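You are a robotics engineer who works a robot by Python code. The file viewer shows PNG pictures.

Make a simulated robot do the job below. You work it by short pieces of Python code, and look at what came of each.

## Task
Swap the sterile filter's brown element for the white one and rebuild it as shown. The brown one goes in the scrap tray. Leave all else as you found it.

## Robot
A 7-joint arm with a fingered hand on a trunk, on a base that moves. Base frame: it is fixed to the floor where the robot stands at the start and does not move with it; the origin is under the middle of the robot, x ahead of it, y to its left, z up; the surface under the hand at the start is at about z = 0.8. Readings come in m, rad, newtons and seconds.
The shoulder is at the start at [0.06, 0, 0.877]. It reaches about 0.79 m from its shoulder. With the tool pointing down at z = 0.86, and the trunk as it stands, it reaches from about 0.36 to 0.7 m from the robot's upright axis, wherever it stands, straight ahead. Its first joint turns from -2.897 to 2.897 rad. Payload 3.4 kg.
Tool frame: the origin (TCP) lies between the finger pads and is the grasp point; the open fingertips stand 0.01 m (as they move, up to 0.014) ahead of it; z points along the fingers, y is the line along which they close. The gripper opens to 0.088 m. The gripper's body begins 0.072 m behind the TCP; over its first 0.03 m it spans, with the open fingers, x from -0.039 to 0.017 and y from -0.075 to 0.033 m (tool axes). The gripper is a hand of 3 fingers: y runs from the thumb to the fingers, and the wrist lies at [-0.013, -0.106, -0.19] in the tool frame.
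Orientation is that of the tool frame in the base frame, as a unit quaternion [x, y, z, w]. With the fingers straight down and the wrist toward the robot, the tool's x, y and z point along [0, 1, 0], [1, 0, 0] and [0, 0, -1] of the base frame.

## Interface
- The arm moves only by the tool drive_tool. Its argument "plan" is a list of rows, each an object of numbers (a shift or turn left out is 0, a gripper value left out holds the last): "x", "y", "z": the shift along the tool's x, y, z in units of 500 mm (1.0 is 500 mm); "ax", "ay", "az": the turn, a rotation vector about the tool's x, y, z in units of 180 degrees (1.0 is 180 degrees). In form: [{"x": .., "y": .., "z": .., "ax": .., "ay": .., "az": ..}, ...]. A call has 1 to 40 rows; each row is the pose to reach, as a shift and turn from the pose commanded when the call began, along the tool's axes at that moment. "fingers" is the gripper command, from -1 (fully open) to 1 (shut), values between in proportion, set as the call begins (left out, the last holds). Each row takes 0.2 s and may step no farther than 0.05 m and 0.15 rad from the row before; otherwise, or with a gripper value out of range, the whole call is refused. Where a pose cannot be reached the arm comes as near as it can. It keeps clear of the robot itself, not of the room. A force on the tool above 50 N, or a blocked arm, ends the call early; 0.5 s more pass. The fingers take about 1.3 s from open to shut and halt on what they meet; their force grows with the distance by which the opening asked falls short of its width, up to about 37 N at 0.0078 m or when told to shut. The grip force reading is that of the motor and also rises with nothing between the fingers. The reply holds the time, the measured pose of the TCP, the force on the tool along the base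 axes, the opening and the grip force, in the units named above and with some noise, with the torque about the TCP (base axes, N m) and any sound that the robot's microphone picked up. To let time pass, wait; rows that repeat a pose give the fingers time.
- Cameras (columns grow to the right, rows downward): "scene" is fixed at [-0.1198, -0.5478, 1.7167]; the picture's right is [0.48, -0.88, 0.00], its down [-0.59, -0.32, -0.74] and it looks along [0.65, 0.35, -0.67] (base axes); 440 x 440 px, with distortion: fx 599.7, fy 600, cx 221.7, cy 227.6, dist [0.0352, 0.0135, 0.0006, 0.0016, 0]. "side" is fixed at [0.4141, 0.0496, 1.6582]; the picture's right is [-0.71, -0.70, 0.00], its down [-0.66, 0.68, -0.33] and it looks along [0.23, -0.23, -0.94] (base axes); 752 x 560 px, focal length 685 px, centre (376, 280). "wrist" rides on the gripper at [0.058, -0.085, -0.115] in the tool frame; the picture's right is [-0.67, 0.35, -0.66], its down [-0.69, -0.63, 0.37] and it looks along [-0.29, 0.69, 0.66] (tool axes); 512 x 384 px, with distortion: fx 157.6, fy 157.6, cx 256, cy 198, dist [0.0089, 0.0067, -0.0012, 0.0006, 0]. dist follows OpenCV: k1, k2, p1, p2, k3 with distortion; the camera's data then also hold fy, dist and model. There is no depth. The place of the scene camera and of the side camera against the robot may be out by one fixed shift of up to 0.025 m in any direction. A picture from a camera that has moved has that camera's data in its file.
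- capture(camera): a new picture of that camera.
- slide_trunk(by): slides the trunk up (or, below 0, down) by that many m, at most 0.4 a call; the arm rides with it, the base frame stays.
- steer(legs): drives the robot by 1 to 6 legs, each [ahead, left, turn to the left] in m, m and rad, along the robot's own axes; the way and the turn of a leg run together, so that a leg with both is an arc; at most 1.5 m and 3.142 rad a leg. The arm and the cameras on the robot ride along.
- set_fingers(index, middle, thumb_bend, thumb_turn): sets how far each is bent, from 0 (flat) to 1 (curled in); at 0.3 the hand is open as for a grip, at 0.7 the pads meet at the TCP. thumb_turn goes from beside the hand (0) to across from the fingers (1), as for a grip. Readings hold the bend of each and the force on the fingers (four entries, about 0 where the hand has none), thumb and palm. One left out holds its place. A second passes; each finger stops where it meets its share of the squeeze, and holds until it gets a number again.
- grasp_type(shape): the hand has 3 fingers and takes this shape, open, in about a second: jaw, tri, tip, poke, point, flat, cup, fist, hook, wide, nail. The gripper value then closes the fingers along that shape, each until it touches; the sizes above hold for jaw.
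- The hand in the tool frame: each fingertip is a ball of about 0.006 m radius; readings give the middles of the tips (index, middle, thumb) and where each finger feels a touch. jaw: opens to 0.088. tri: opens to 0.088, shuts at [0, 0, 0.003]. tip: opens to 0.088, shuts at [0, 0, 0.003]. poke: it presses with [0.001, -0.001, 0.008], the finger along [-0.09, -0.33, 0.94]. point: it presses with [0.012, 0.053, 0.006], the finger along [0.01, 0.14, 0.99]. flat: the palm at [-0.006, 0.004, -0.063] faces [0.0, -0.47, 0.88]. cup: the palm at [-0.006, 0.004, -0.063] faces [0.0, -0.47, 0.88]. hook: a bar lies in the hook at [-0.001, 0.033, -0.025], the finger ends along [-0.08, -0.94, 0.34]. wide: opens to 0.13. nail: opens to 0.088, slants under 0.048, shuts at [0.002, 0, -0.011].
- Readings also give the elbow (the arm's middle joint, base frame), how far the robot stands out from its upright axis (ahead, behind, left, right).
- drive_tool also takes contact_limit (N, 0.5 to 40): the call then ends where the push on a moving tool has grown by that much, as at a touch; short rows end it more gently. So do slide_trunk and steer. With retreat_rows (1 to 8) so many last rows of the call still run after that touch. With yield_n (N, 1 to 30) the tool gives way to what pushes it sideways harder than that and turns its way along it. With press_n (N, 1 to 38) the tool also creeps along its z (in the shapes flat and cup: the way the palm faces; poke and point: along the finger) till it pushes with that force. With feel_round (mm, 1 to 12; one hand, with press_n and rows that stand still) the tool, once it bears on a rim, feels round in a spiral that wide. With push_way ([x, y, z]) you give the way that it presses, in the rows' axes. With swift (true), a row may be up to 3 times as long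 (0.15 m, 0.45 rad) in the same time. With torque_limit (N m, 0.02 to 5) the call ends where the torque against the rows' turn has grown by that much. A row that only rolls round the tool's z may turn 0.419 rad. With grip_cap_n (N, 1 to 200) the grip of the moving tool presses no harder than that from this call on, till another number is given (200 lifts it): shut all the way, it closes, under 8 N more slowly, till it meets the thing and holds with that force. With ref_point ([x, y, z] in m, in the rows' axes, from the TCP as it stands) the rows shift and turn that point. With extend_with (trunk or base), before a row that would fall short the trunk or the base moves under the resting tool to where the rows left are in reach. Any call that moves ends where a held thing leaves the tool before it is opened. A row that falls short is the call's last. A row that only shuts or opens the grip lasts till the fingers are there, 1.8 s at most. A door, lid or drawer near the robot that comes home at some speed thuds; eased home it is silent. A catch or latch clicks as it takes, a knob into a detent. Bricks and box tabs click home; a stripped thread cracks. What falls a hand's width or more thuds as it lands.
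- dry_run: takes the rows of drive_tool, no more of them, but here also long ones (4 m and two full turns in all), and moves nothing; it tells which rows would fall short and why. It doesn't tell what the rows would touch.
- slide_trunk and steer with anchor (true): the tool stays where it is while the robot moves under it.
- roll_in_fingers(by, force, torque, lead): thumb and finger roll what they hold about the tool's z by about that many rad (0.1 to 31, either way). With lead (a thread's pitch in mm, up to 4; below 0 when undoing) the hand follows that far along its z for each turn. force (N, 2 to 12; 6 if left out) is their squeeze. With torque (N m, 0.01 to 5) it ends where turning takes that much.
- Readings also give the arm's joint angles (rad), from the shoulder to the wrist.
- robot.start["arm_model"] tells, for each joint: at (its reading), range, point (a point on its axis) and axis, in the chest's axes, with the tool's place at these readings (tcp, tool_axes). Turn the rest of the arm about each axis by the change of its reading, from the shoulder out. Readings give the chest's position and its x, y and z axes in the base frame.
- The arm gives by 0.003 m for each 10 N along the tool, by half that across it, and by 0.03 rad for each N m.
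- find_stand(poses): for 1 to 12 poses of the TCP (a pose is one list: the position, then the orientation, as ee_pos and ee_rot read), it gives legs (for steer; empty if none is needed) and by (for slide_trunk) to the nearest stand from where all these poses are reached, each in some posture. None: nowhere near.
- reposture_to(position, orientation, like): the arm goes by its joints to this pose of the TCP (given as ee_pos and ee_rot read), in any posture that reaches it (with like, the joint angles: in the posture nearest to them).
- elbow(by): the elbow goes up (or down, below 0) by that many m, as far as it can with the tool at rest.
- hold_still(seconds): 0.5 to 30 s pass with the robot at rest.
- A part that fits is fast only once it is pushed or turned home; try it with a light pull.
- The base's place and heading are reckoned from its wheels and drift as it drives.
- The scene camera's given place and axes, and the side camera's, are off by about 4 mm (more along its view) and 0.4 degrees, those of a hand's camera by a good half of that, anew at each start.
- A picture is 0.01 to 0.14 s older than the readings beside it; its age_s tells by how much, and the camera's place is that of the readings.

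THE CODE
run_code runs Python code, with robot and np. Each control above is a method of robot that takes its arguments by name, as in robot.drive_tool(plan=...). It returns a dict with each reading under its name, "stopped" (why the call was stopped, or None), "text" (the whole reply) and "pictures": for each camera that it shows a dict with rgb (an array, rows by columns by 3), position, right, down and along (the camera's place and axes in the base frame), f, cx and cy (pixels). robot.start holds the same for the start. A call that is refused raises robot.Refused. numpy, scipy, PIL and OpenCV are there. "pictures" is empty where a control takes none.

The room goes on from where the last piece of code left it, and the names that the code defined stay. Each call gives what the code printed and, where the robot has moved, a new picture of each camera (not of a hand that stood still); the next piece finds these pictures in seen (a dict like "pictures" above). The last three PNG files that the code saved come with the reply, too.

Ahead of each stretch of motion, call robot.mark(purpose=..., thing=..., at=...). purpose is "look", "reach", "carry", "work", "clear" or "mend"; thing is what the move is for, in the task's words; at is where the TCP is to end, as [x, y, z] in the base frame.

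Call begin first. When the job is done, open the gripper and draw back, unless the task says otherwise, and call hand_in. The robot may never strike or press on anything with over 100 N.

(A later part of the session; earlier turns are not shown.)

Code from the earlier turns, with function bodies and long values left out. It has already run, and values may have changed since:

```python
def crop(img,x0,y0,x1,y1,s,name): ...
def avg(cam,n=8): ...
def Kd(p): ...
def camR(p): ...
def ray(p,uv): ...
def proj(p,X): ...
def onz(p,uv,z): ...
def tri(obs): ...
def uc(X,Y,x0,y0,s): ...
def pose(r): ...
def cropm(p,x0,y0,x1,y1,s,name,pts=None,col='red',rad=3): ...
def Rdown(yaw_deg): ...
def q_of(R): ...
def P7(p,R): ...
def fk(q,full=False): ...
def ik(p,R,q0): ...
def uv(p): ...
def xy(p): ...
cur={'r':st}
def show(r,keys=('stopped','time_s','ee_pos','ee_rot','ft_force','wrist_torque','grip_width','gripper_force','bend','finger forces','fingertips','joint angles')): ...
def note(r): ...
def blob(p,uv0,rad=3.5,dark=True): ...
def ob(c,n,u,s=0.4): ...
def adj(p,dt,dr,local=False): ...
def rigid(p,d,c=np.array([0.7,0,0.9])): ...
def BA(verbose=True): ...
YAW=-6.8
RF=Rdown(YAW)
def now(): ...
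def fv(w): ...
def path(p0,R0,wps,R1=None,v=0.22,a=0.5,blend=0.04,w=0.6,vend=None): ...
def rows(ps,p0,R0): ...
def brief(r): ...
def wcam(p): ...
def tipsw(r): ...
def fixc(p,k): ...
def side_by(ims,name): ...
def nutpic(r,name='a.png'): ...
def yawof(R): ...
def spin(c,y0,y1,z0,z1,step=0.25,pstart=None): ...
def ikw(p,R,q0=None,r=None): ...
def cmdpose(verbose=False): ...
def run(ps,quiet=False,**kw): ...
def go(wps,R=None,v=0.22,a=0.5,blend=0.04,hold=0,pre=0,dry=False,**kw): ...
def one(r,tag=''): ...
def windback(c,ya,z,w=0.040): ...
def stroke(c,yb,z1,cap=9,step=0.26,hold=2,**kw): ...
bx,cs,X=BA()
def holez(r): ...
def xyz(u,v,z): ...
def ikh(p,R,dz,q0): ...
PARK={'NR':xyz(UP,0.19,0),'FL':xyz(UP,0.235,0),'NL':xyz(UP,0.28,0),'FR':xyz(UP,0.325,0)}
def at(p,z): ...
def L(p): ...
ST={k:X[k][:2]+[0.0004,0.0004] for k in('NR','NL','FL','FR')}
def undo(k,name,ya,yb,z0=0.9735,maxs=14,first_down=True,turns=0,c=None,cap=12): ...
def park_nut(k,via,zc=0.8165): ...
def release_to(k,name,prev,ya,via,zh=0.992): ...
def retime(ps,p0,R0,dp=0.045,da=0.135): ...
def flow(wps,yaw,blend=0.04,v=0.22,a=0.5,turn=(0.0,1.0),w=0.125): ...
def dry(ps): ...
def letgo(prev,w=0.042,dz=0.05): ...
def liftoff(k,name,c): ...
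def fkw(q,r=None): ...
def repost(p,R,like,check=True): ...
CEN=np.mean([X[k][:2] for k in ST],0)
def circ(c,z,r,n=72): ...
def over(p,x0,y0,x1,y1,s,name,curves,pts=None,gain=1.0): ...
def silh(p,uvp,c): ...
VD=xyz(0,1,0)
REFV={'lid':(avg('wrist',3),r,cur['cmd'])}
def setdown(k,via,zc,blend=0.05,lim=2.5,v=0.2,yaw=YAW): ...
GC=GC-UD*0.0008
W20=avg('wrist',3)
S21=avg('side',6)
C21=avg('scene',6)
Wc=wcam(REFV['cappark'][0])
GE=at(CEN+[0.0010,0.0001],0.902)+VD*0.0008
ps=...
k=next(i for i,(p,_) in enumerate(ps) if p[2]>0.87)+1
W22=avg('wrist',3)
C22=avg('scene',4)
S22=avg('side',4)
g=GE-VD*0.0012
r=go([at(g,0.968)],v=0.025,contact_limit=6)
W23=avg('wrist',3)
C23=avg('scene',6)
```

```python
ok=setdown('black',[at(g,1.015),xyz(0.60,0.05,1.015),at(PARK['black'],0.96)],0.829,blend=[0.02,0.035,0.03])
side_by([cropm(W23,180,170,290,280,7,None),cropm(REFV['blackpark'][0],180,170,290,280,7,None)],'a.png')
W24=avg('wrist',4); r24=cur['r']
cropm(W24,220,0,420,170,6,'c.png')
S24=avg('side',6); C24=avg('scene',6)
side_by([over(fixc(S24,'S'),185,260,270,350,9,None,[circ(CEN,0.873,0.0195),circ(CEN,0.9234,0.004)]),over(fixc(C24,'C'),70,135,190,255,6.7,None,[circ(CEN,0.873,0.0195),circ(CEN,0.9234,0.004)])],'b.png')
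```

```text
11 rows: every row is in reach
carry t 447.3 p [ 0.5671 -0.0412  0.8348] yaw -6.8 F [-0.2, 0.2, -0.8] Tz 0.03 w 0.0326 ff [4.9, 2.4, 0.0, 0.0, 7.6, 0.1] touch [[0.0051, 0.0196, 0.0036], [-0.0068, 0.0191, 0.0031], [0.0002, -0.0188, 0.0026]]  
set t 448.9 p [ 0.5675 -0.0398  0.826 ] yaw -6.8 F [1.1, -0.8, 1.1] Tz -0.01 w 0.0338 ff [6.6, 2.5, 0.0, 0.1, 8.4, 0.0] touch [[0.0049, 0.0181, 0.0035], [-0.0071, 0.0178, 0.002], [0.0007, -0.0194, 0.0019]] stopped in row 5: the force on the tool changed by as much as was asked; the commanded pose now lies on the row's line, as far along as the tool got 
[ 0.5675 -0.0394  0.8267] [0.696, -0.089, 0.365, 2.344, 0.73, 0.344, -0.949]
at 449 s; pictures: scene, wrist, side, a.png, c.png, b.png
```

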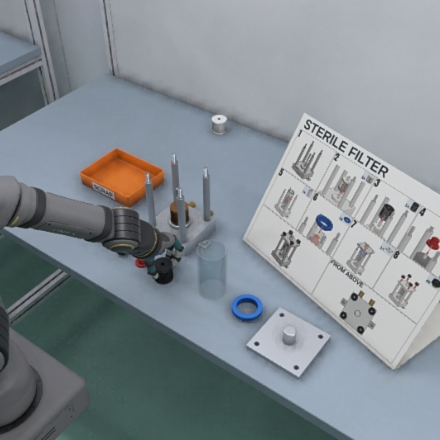

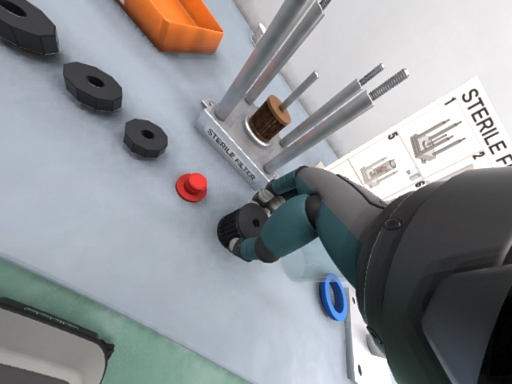

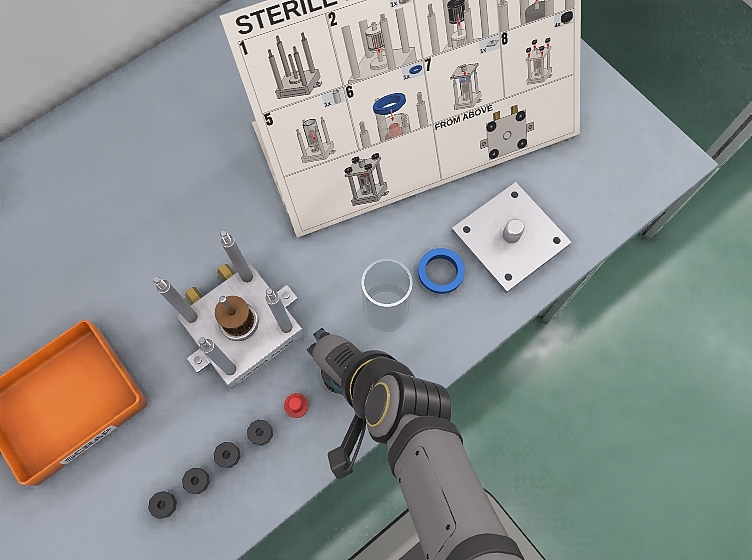

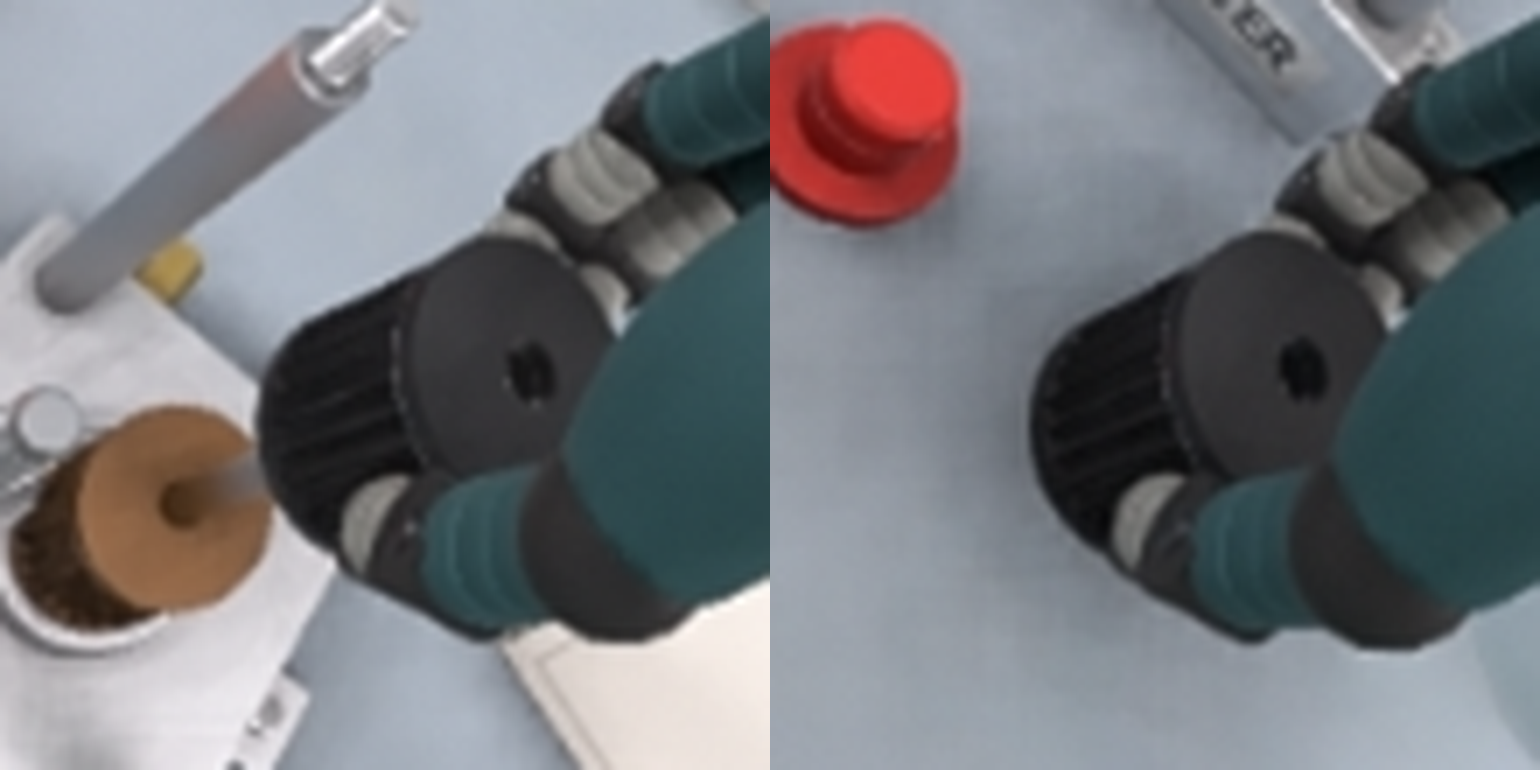

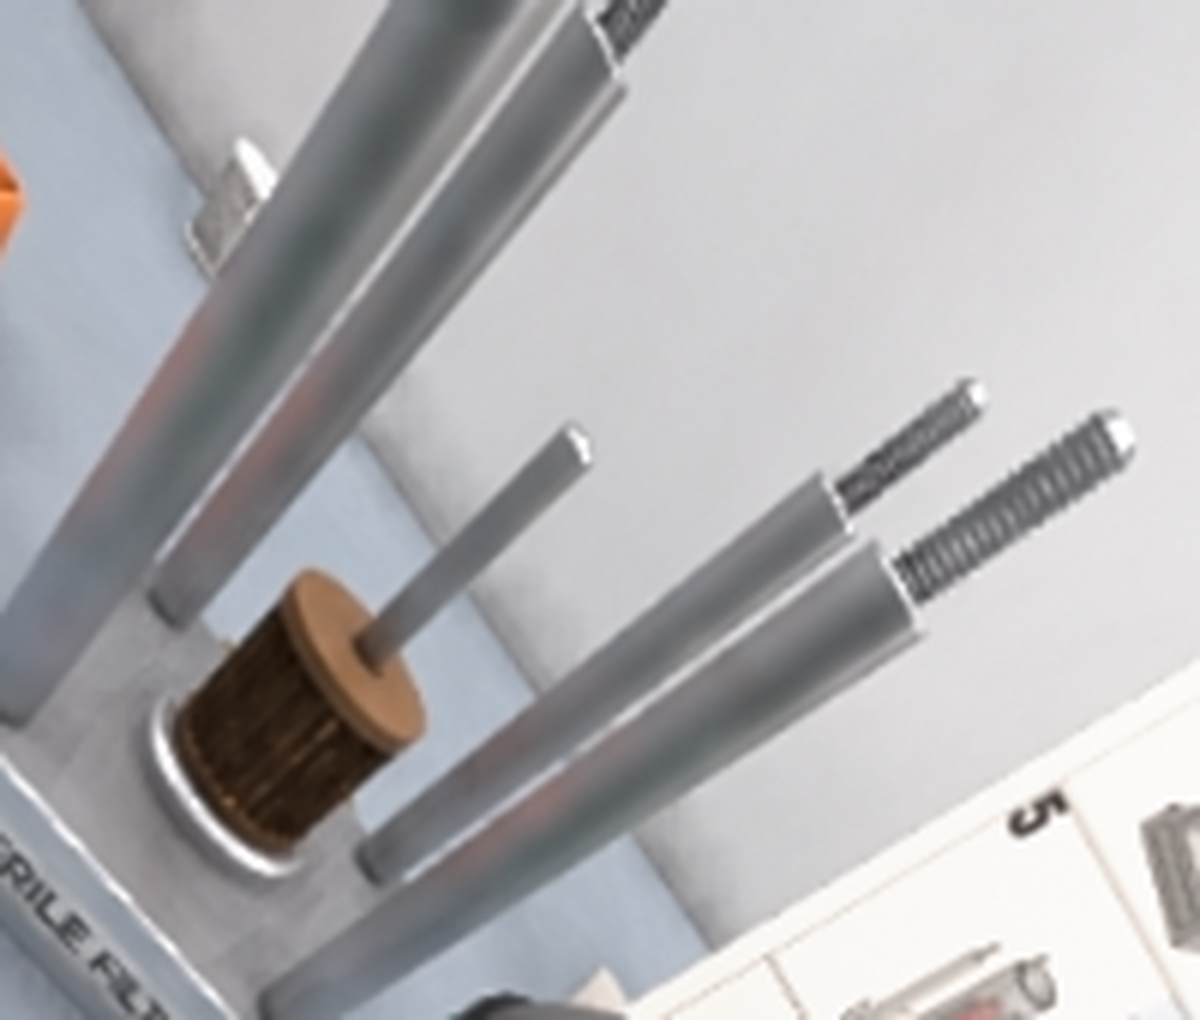

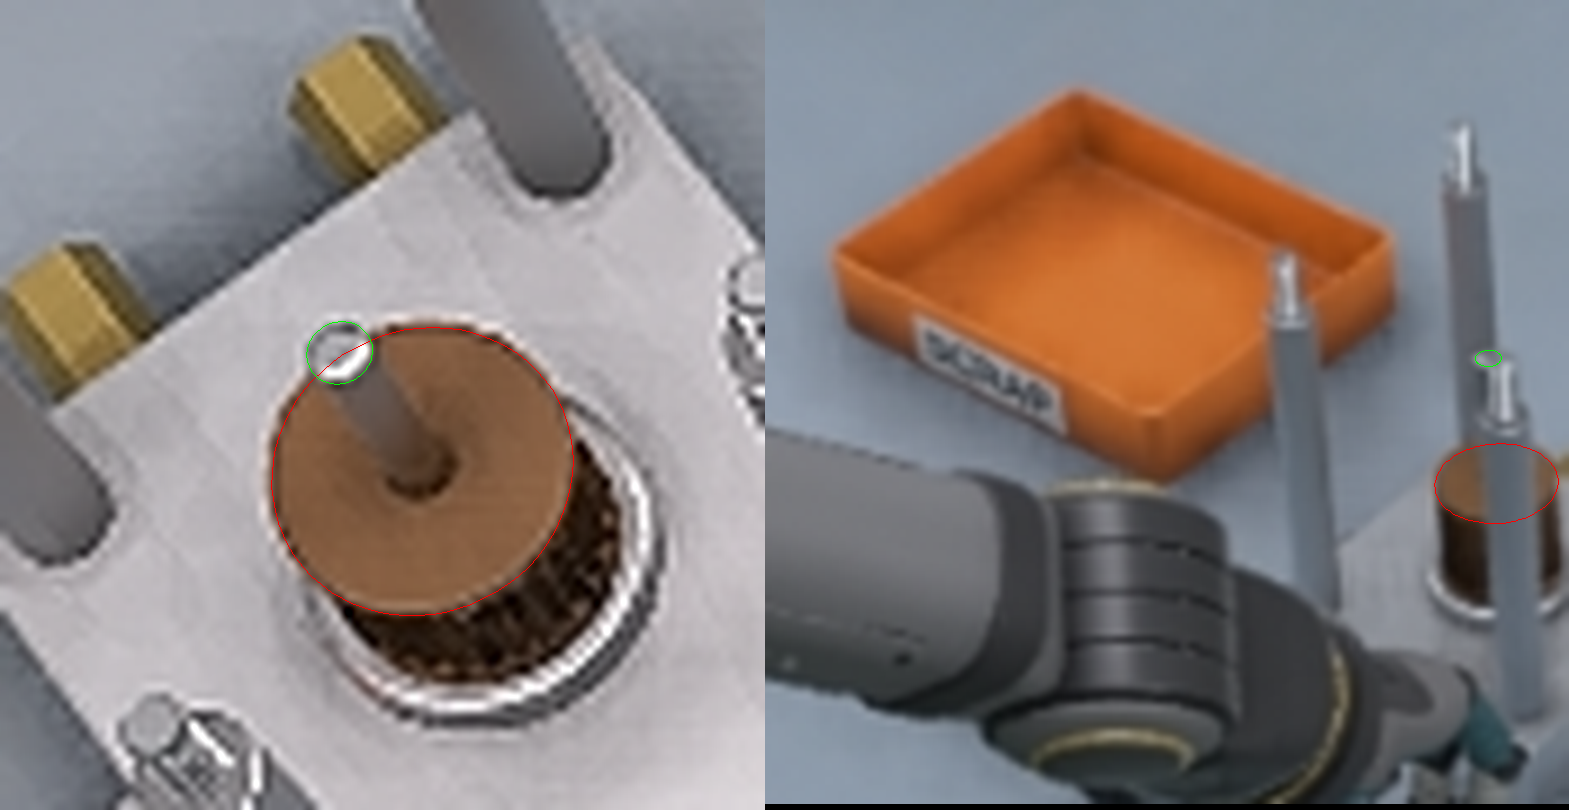

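```python
Cc=fixc(C24,'C'); Sc=fixc(S24,'S')
tc=[]
for us,ucn in [((90,321),(1392-765,232)),((146,400),(1157-765,412)),((25,485),(835-765,252))]:
    P_,e=tri([(Sc,np.array(us,float)),(Cc,uc(*ucn,70,135,6.7))]); tc.append(P_); print(uv(P_),e)
TRAY=(tc[0]+tc[2])/2; print('tray',TRAY,uv(TRAY))
letgo('black element',w=0.055)
GW=at(CEN+[0.0009,0.0000],0.868)+VD*0.0
robot.mark(purpose='reach',thing='brown element',at=L(GW))
ps=flow([at(cur['cmd'][0],0.93),xyz(0.60,0.06,1.0),at(GW,1.0),at(GW,0.94),at(GW,0.895)],YAW,blend=[0.03,0.035,0.025,0.005],a=0.35)
if dry(ps): r=run(ps)
r=go([GW],v=0.025,contact_limit=3)
W25=avg('wrist',3); C25=avg('scene',4); S25=avg('side',4); r25=r
over(wcam(W25),170,150,350,330,6,'a.png',[circ(CEN,0.873,0.0198),circ(CEN,0.9234,0.004)],list(tipsw(r)))
over(fixc(C25,'C'),110,125,220,245,9,'b.png',[circ(CEN,0.873,0.0198)],list(tipsw(r)))
```

```text
[0.8016 0.2251 0.8443] [array([-0.06, -1.23]), array([-0.56,  0.28])]
[0.6779 0.2232 0.8457] [array([-0.01, -1.22]), array([-0.58,  0.22])]
[0.6837 0.382  0.8388] [array([ 0.09, -1.02]), array([-0.45,  0.13])]
tray [0.7741 0.2108 0.8416] [0.7427 0.3036 0.8416]
12 rows: every row is in reach
time_s: 453.3 | ee_pos: [0.699, 0.0002, 0.8944] | ee_rot: [0.748, 0.664, 0.0, -0.001] | ft_force: [0.7, 0.0, -0.5] | wrist_torque: [0.0, 0.03, -0.02] | grip_width: 0.0537 | gripper_force: 0.1 | bend: [0.45, 0.45, 0.47, 1.0] | finger forces: [0.1, 0.2, 0.1, 0.1, 0.1, 0.0] | fingertips: [[0.0046, 0.0328, 0.0042], [-0.0091, 0.034, 0.0037], [0.0004, -0.0345, 0.002]] | joint angles: [0.611, 0.244, 0.604, 1.761, -0.185, 0.539, 0.061] | joints allow a turn about the tool's z of: [2.094, -1.92]
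time_s: 455.0 | ee_pos: [0.6992, 0.0017, 0.8682] | ee_rot: [0.748, 0.664, 0.0, -0.001] | ft_force: [-1.4, 1.3, -0.3] | wrist_torque: [-0.1, -0.06, -0.09] | grip_width: 0.0537 | gripper_force: 0.0 | bend: [0.45, 0.45, 0.47, 1.0] | finger forces: [0.1, 0.0, 0.0, 0.0, 0.0, 0.0] | fingertips: [[0.0046, 0.0328, 0.0042], [-0.0091, 0.034, 0.0037], [0.0004, -0.0345, 0.002]] | joint angles: [0.634, 0.286, 0.632, 1.81, -0.269, 0.463, 0.126] | joints allow a turn about the tool's z of: [2.269, -1.92]
at 455 s; pictures: scene, wrist, side, a.png, b.png
```

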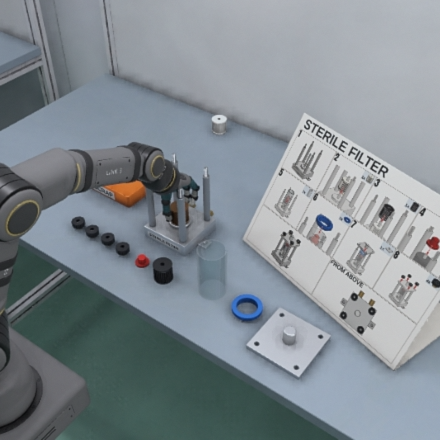

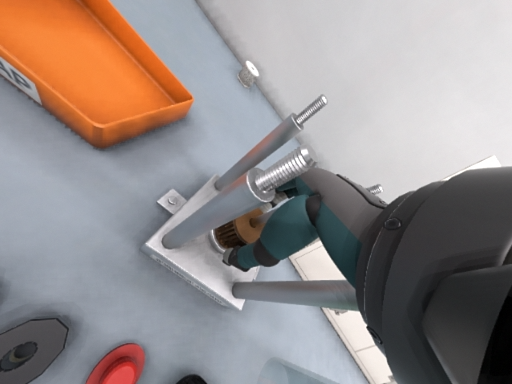

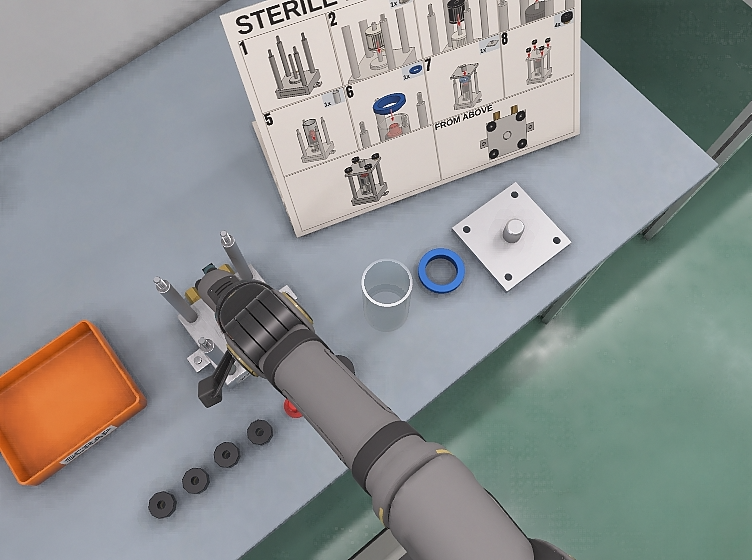

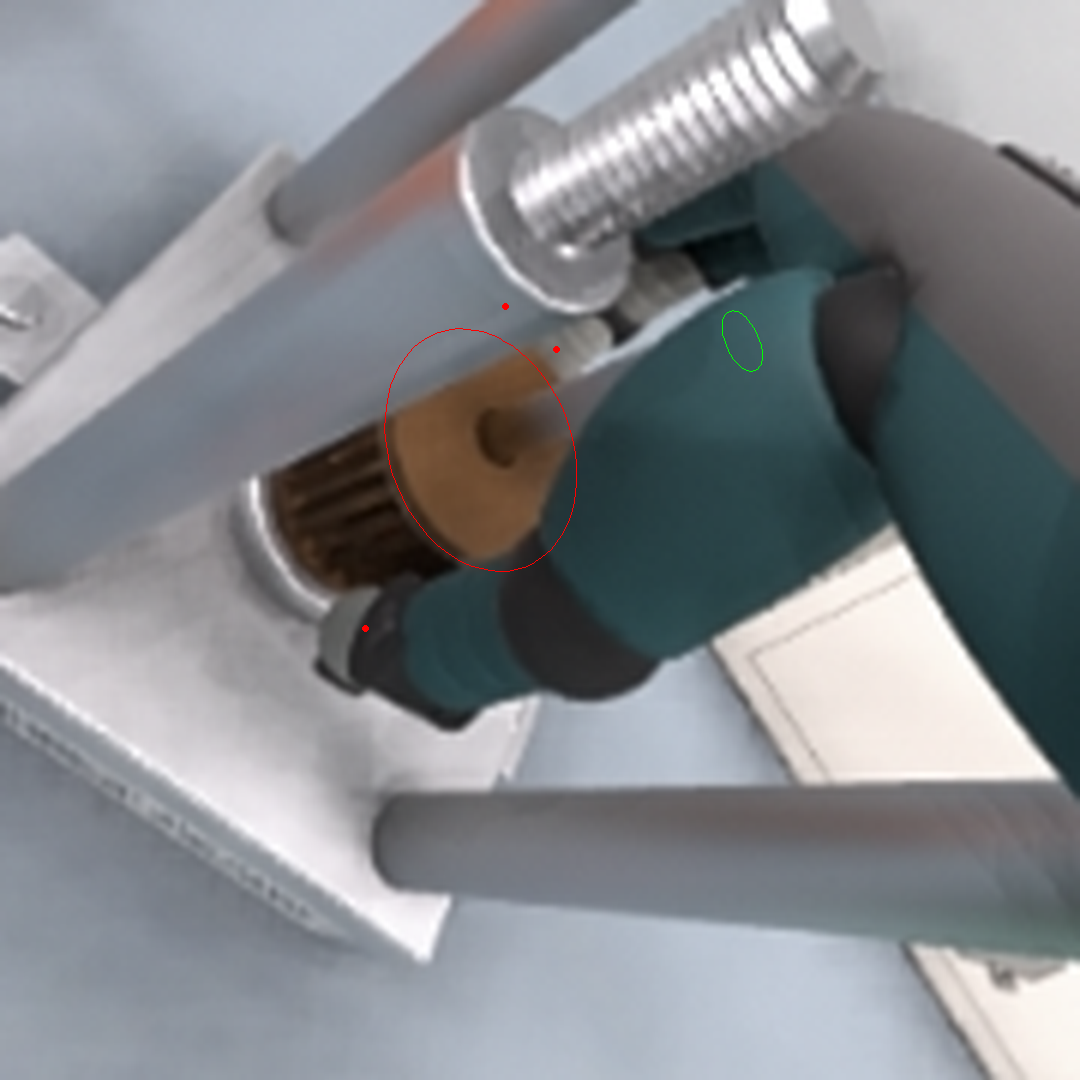

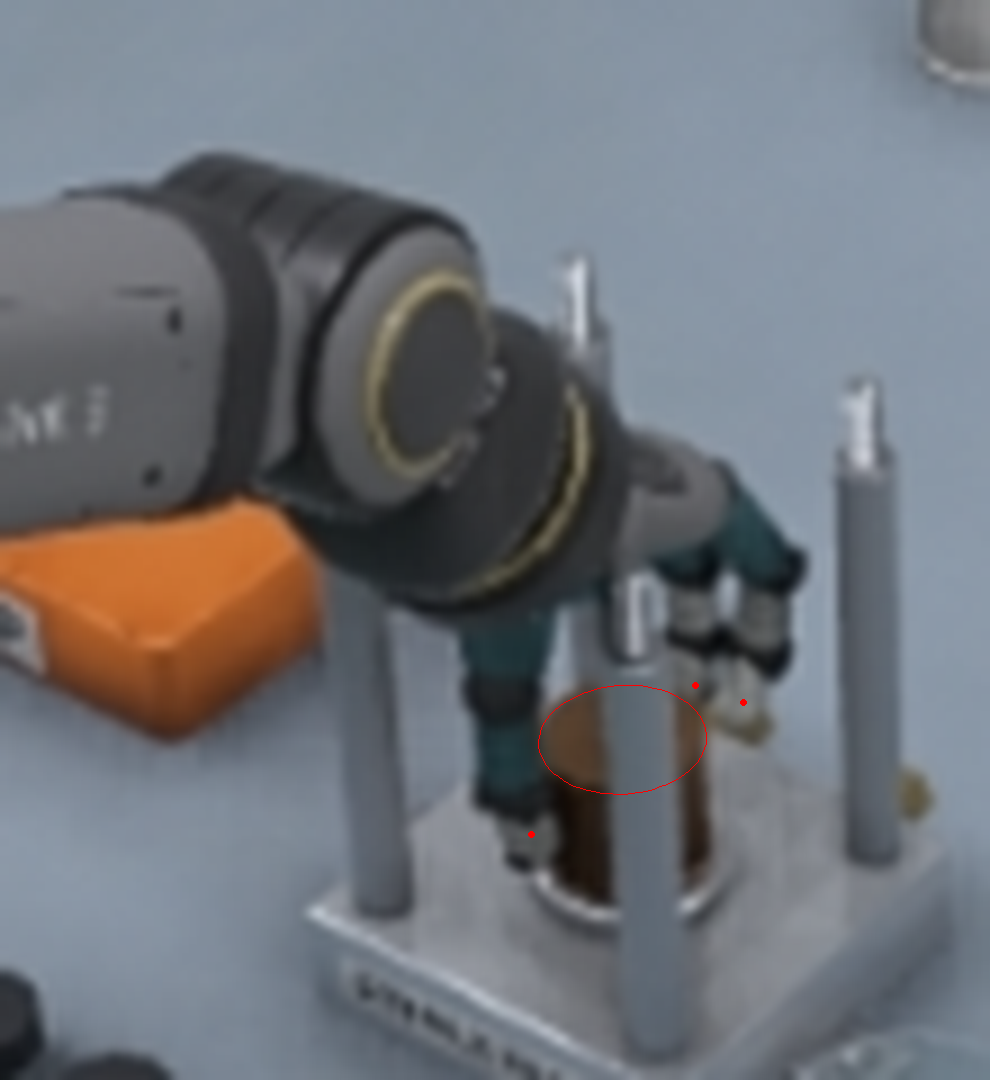

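```python
RW=Rdown(YAW-3)
r=run([(GW+[0,0,0.0005],RW)]*4,fingers=1,grip_cap_n=9)
REFV['brown']=(avg('wrist',3),r,cur['cmd'])
TP=xyz(0.743,0.30,0)
robot.mark(purpose='carry',thing='brown element',at=L(at(TP,0.836)))
r=go([at(GW,0.968)],R=RW,v=0.025,contact_limit=7)
W26=avg('wrist',3); C26=avg('scene',6); REFV['brownup']=(W26,r,cur['cmd'])
side_by([cropm(REFV['brown'][0],180,170,290,280,7,None),cropm(W26,180,170,290,280,7,None)],'a.png')
cropm(C26,140,135,220,245,10,'b.png')
```

```text
time_s: 456.5 | ee_pos: [0.6993, 0.0014, 0.8687] | ee_rot: [0.765, 0.645, 0.0, 0.001] | ft_force: [1.0, 0.0, 0.1] | mean force: [0.63, -0.12, 0.26] | wrist_torque: [-0.03, -0.04, -0.04] | grip_width: 0.0325 | gripper_force: 6.7 | bend: [0.55, 0.55, 0.54, 1.0] | finger forces: [4.7, 2.7, 0.0, 0.1, 6.7, 0.0] | fingertips: [[0.0046, 0.0224, 0.004], [-0.0091, 0.0225, 0.0041], [0.0004, -0.0231, 0.0022]] | touch: [[0.0052, 0.0189, 0.0038], [-0.0068, 0.0185, 0.0037], [0.0004, -0.0193, 0.0016]] | joint angles: [0.579, 0.274, 0.585, 1.815, -0.319, 0.466, 0.227] | joints allow a turn about the tool's z of: [2.094, -2.094]
time_s: 461.2 | ee_pos: [0.6992, 0.0015, 0.9674] | ee_rot: [0.765, 0.645, 0.0, 0.001] | ft_force: [0.6, 0.1, -0.4] | wrist_torque: [0.02, -0.01, -0.01] | grip_width: 0.0328 | gripper_force: 6.4 | bend: [0.55, 0.56, 0.53, 1.0] | finger forces: [3.5, 2.4, 0.0, 0.0, 5.7, 0.1] | fingertips: [[0.0056, 0.0215, 0.003], [-0.0092, 0.0204, 0.0037], [0.0001, -0.0241, 0.0018]] | touch: [[0.0052, 0.0183, 0.0028], [-0.0065, 0.018, 0.0039], [-0.0004, -0.0204, 0.002]] | joint angles: [0.621, 0.185, 0.634, 1.59, -0.171, 0.759, 0.101] | joints allow a turn about the tool's z of: [1.745, -1.571]
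at 461 s; pictures: scene, wrist, side, a.png, b.png
```

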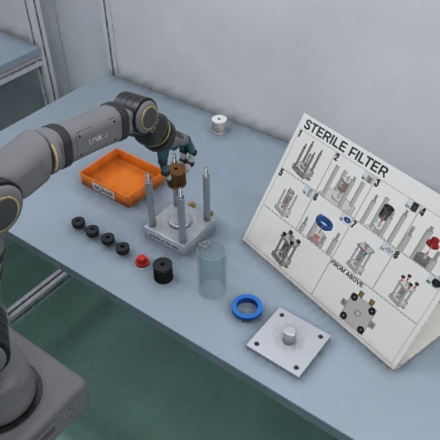

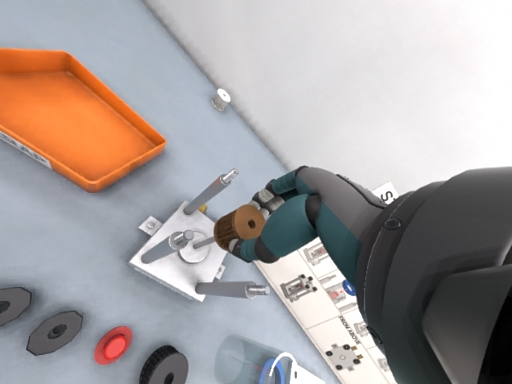

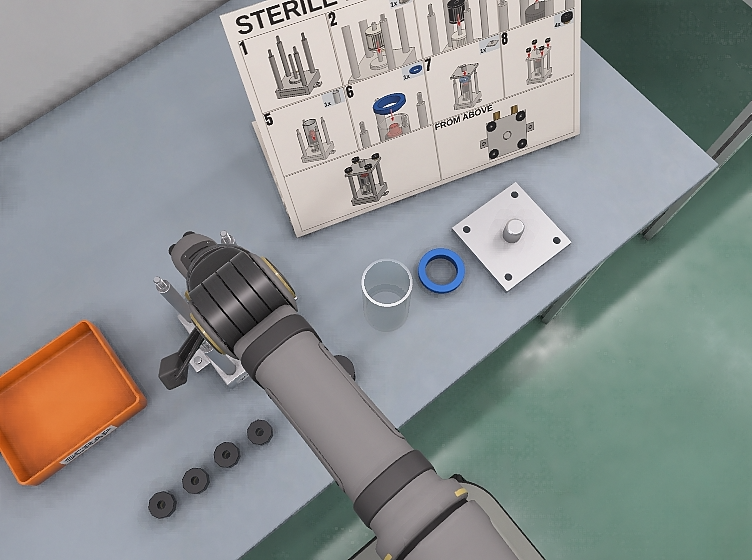

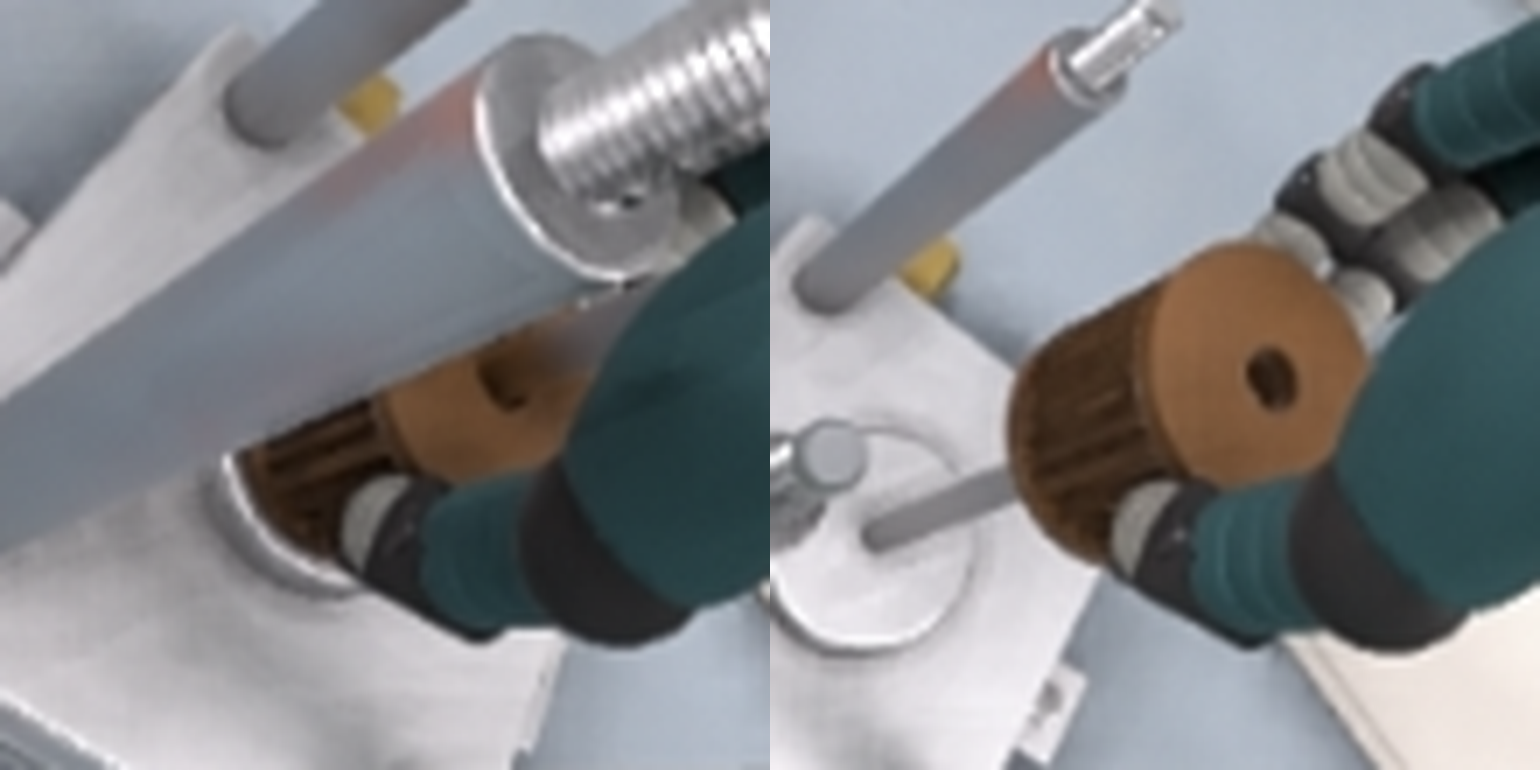

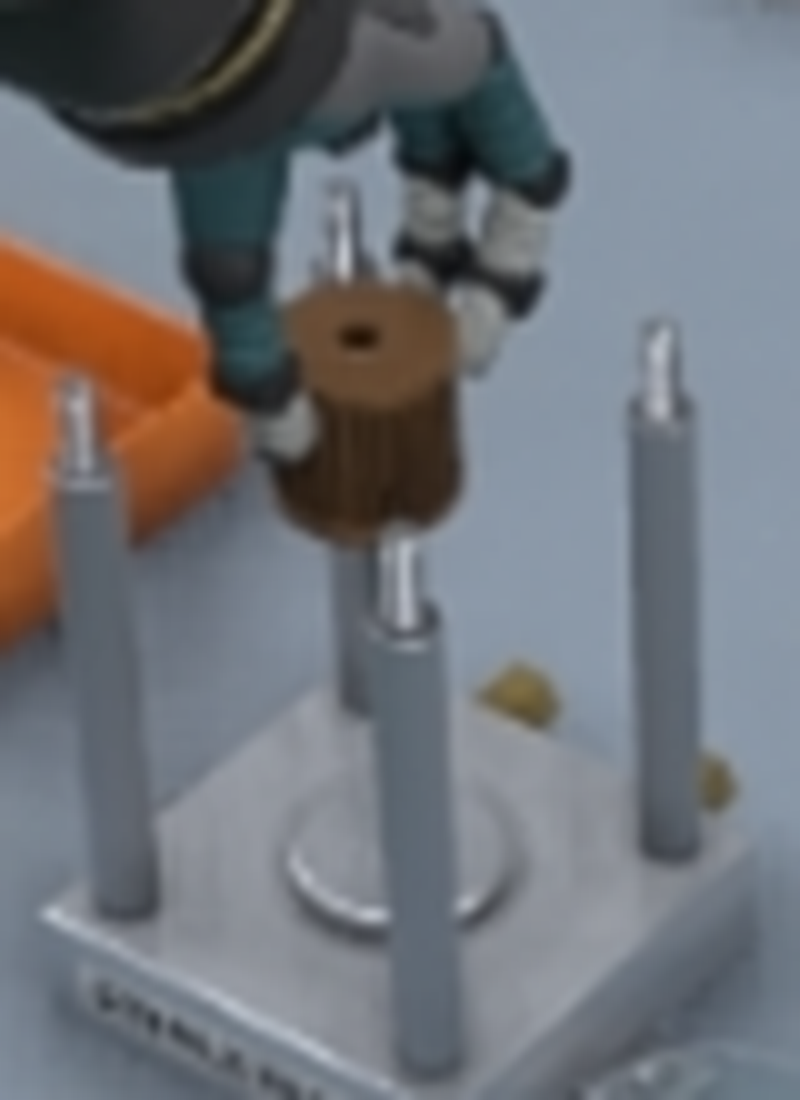

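```python
PARK['brown']=TP
ok=setdown('brown',[at(GW,1.022),xyz(0.73,0.24,1.022),at(TP,0.93)],0.838,blend=[0.02,0.06,0.04],yaw=3)
print(cur['r']['elbow'])
W27=avg('wrist',4); r27=cur['r']
cropm(W27,130,50,400,330,4,'a.png')
```

```text
13 rows: every row is in reach
carry t 464.3 p [0.7746 0.2077 0.8428] yaw 3.1 F [0.9, 0.6, -0.1] Tz 0.02 w 0.0315 ff [4.0, 2.6, 0.0, 0.0, 6.1, 0.1] touch [[0.0052, 0.0175, 0.0024], [-0.0052, 0.0179, 0.0038], [0.0002, -0.0199, 0.0031]]  
set t 466.1 p [0.7737 0.207  0.8349] yaw 3.1 F [0.0, 0.2, 0.8] Tz 0.0 w 0.0307 ff [4.7, 2.4, 0.1, 0.0, 7.3, 0.0] touch [[0.0048, 0.0194, 0.0032], [-0.007, 0.0177, 0.0042], [0.0, -0.0189, 0.0026]] stopped in row 5: the force on the tool changed by as much as was asked; the commanded pose now lies on the row's line, as far along as the tool got 
[0.7738 0.2073 0.835 ] [0.012, 0.644, 0.532, 1.412, -0.747, 0.606, 0.658]
[0.3931, 0.0693, 1.1149]
at 466 s; pictures: scene, wrist, side, a.png
```

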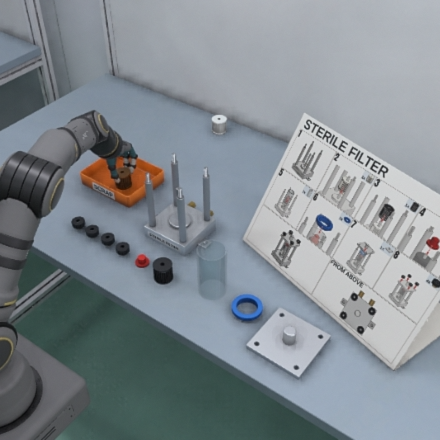

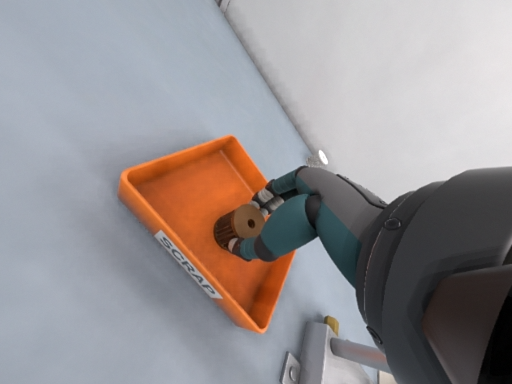

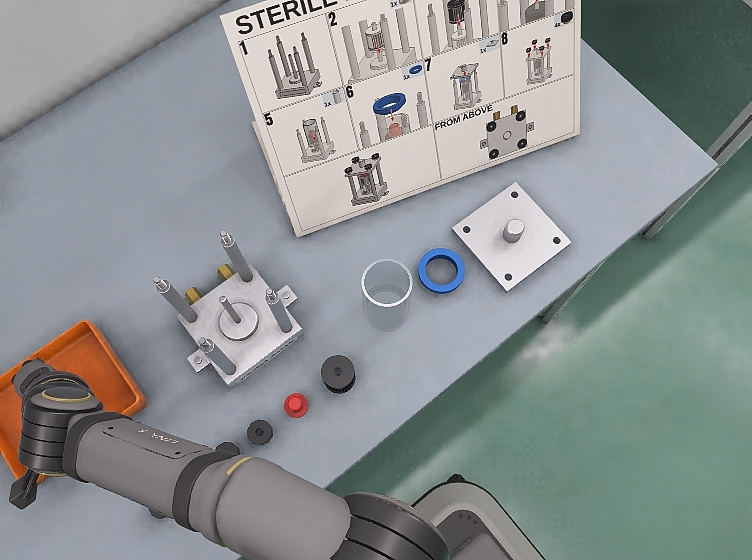

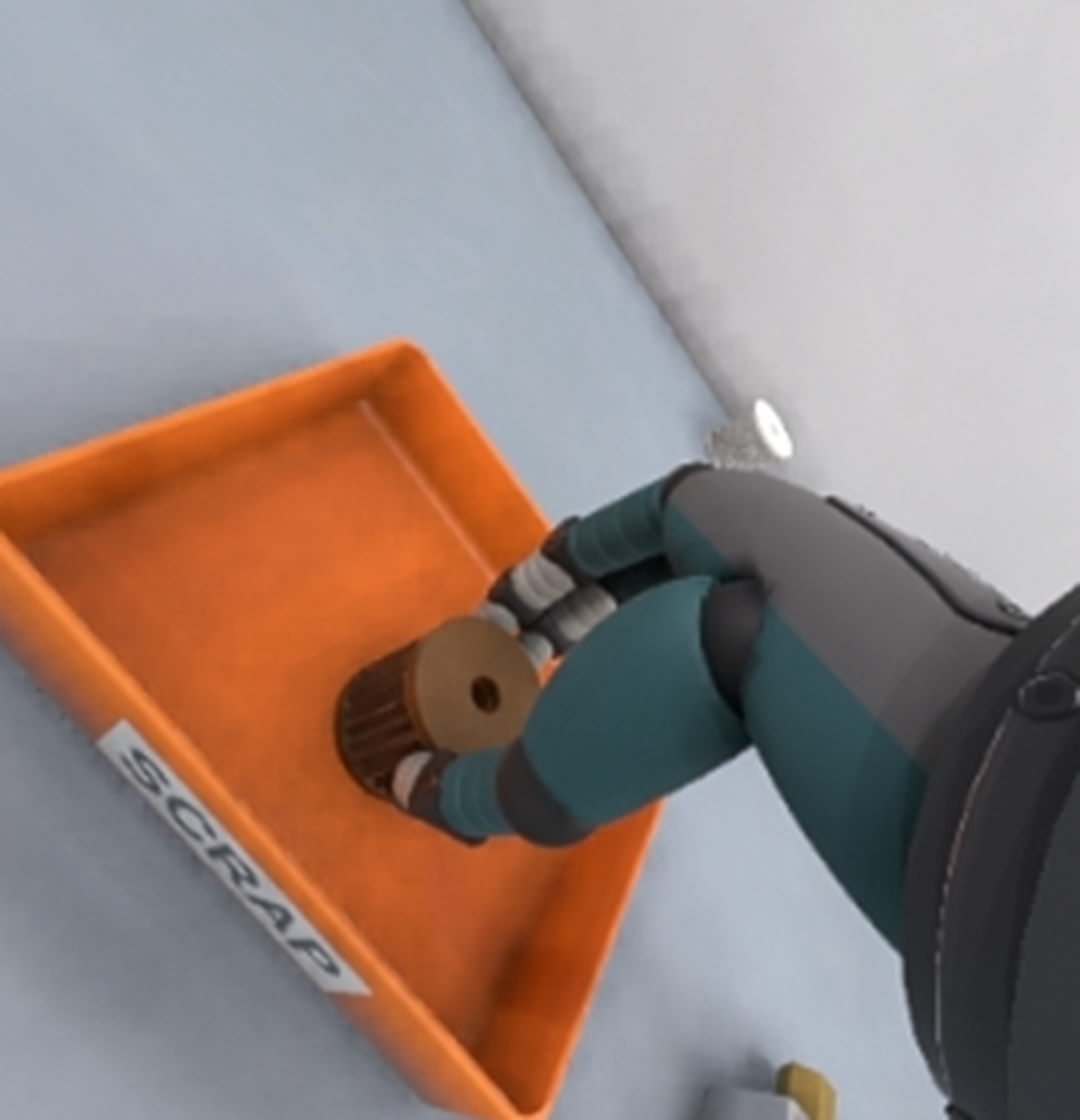

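```python
letgo('brown element',w=0.053)
robot.mark(purpose='reach',thing='white element',at=[1.087,0.1215,0.833])
r=note(robot.slide_trunk(by=0.12)); print(r['text']); cmdpose(True)
C28=avg('scene',6); S28=avg('side',6); W28=avg('wrist',4); r28=r
cropm(C28,0,230,170,440,6,'a.png')
cropm(S28,330,400,620,560,4.5,'b.png')
cropm(wcam(W28),230,110,330,190,12,'c.png',[X['white']])
```

```text
time_s: 469.5
ee_pos: [0.7735, 0.2072, 0.9541]
ee_rot: [0.688, 0.726, 0.0, 0.0]
ft_force: [0.7, 0.7, -0.5]
wrist_torque: [0.01, -0.01, 0.03]
grip_width: 0.0529
gripper_force: 0.1
shape: jaw
bend: [0.46, 0.46, 0.47, 1.0]
finger forces: [0.0, 0.0, 0.0, 0.0, 0.0, 0.0]
fingertips: [[0.0048, 0.033, 0.0039], [-0.0081, 0.0332, 0.003], [0.0, -0.033, 0.0034]]
joint angles: [0.007, 0.642, 0.522, 1.417, -0.74, 0.599, 0.658]
elbow: [0.3934, 0.0696, 1.2381]
trunk travel left (down, up): [-0.518, 0.072]
robot x, y, heading: [0.1572, 0.0816, -0.12]
stands out: [0.662, 0.264, 0.27, 0.279]
chest position: [0.1541, 0.0848, 1.0443]
chest axes: [[0.9928, -0.1199, 0.0], [0.1199, 0.9928, -0.0008], [0.0001, 0.0008, 1.0]]
cmd [0.7739 0.2071 0.9553] yaw 3.0158567827917615 z [-0.0007 -0.0009 -1.    ] rms 0.00037036193718240117
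at 470 s; pictures: scene, wrist, side, a.png, b.png, c.png
```

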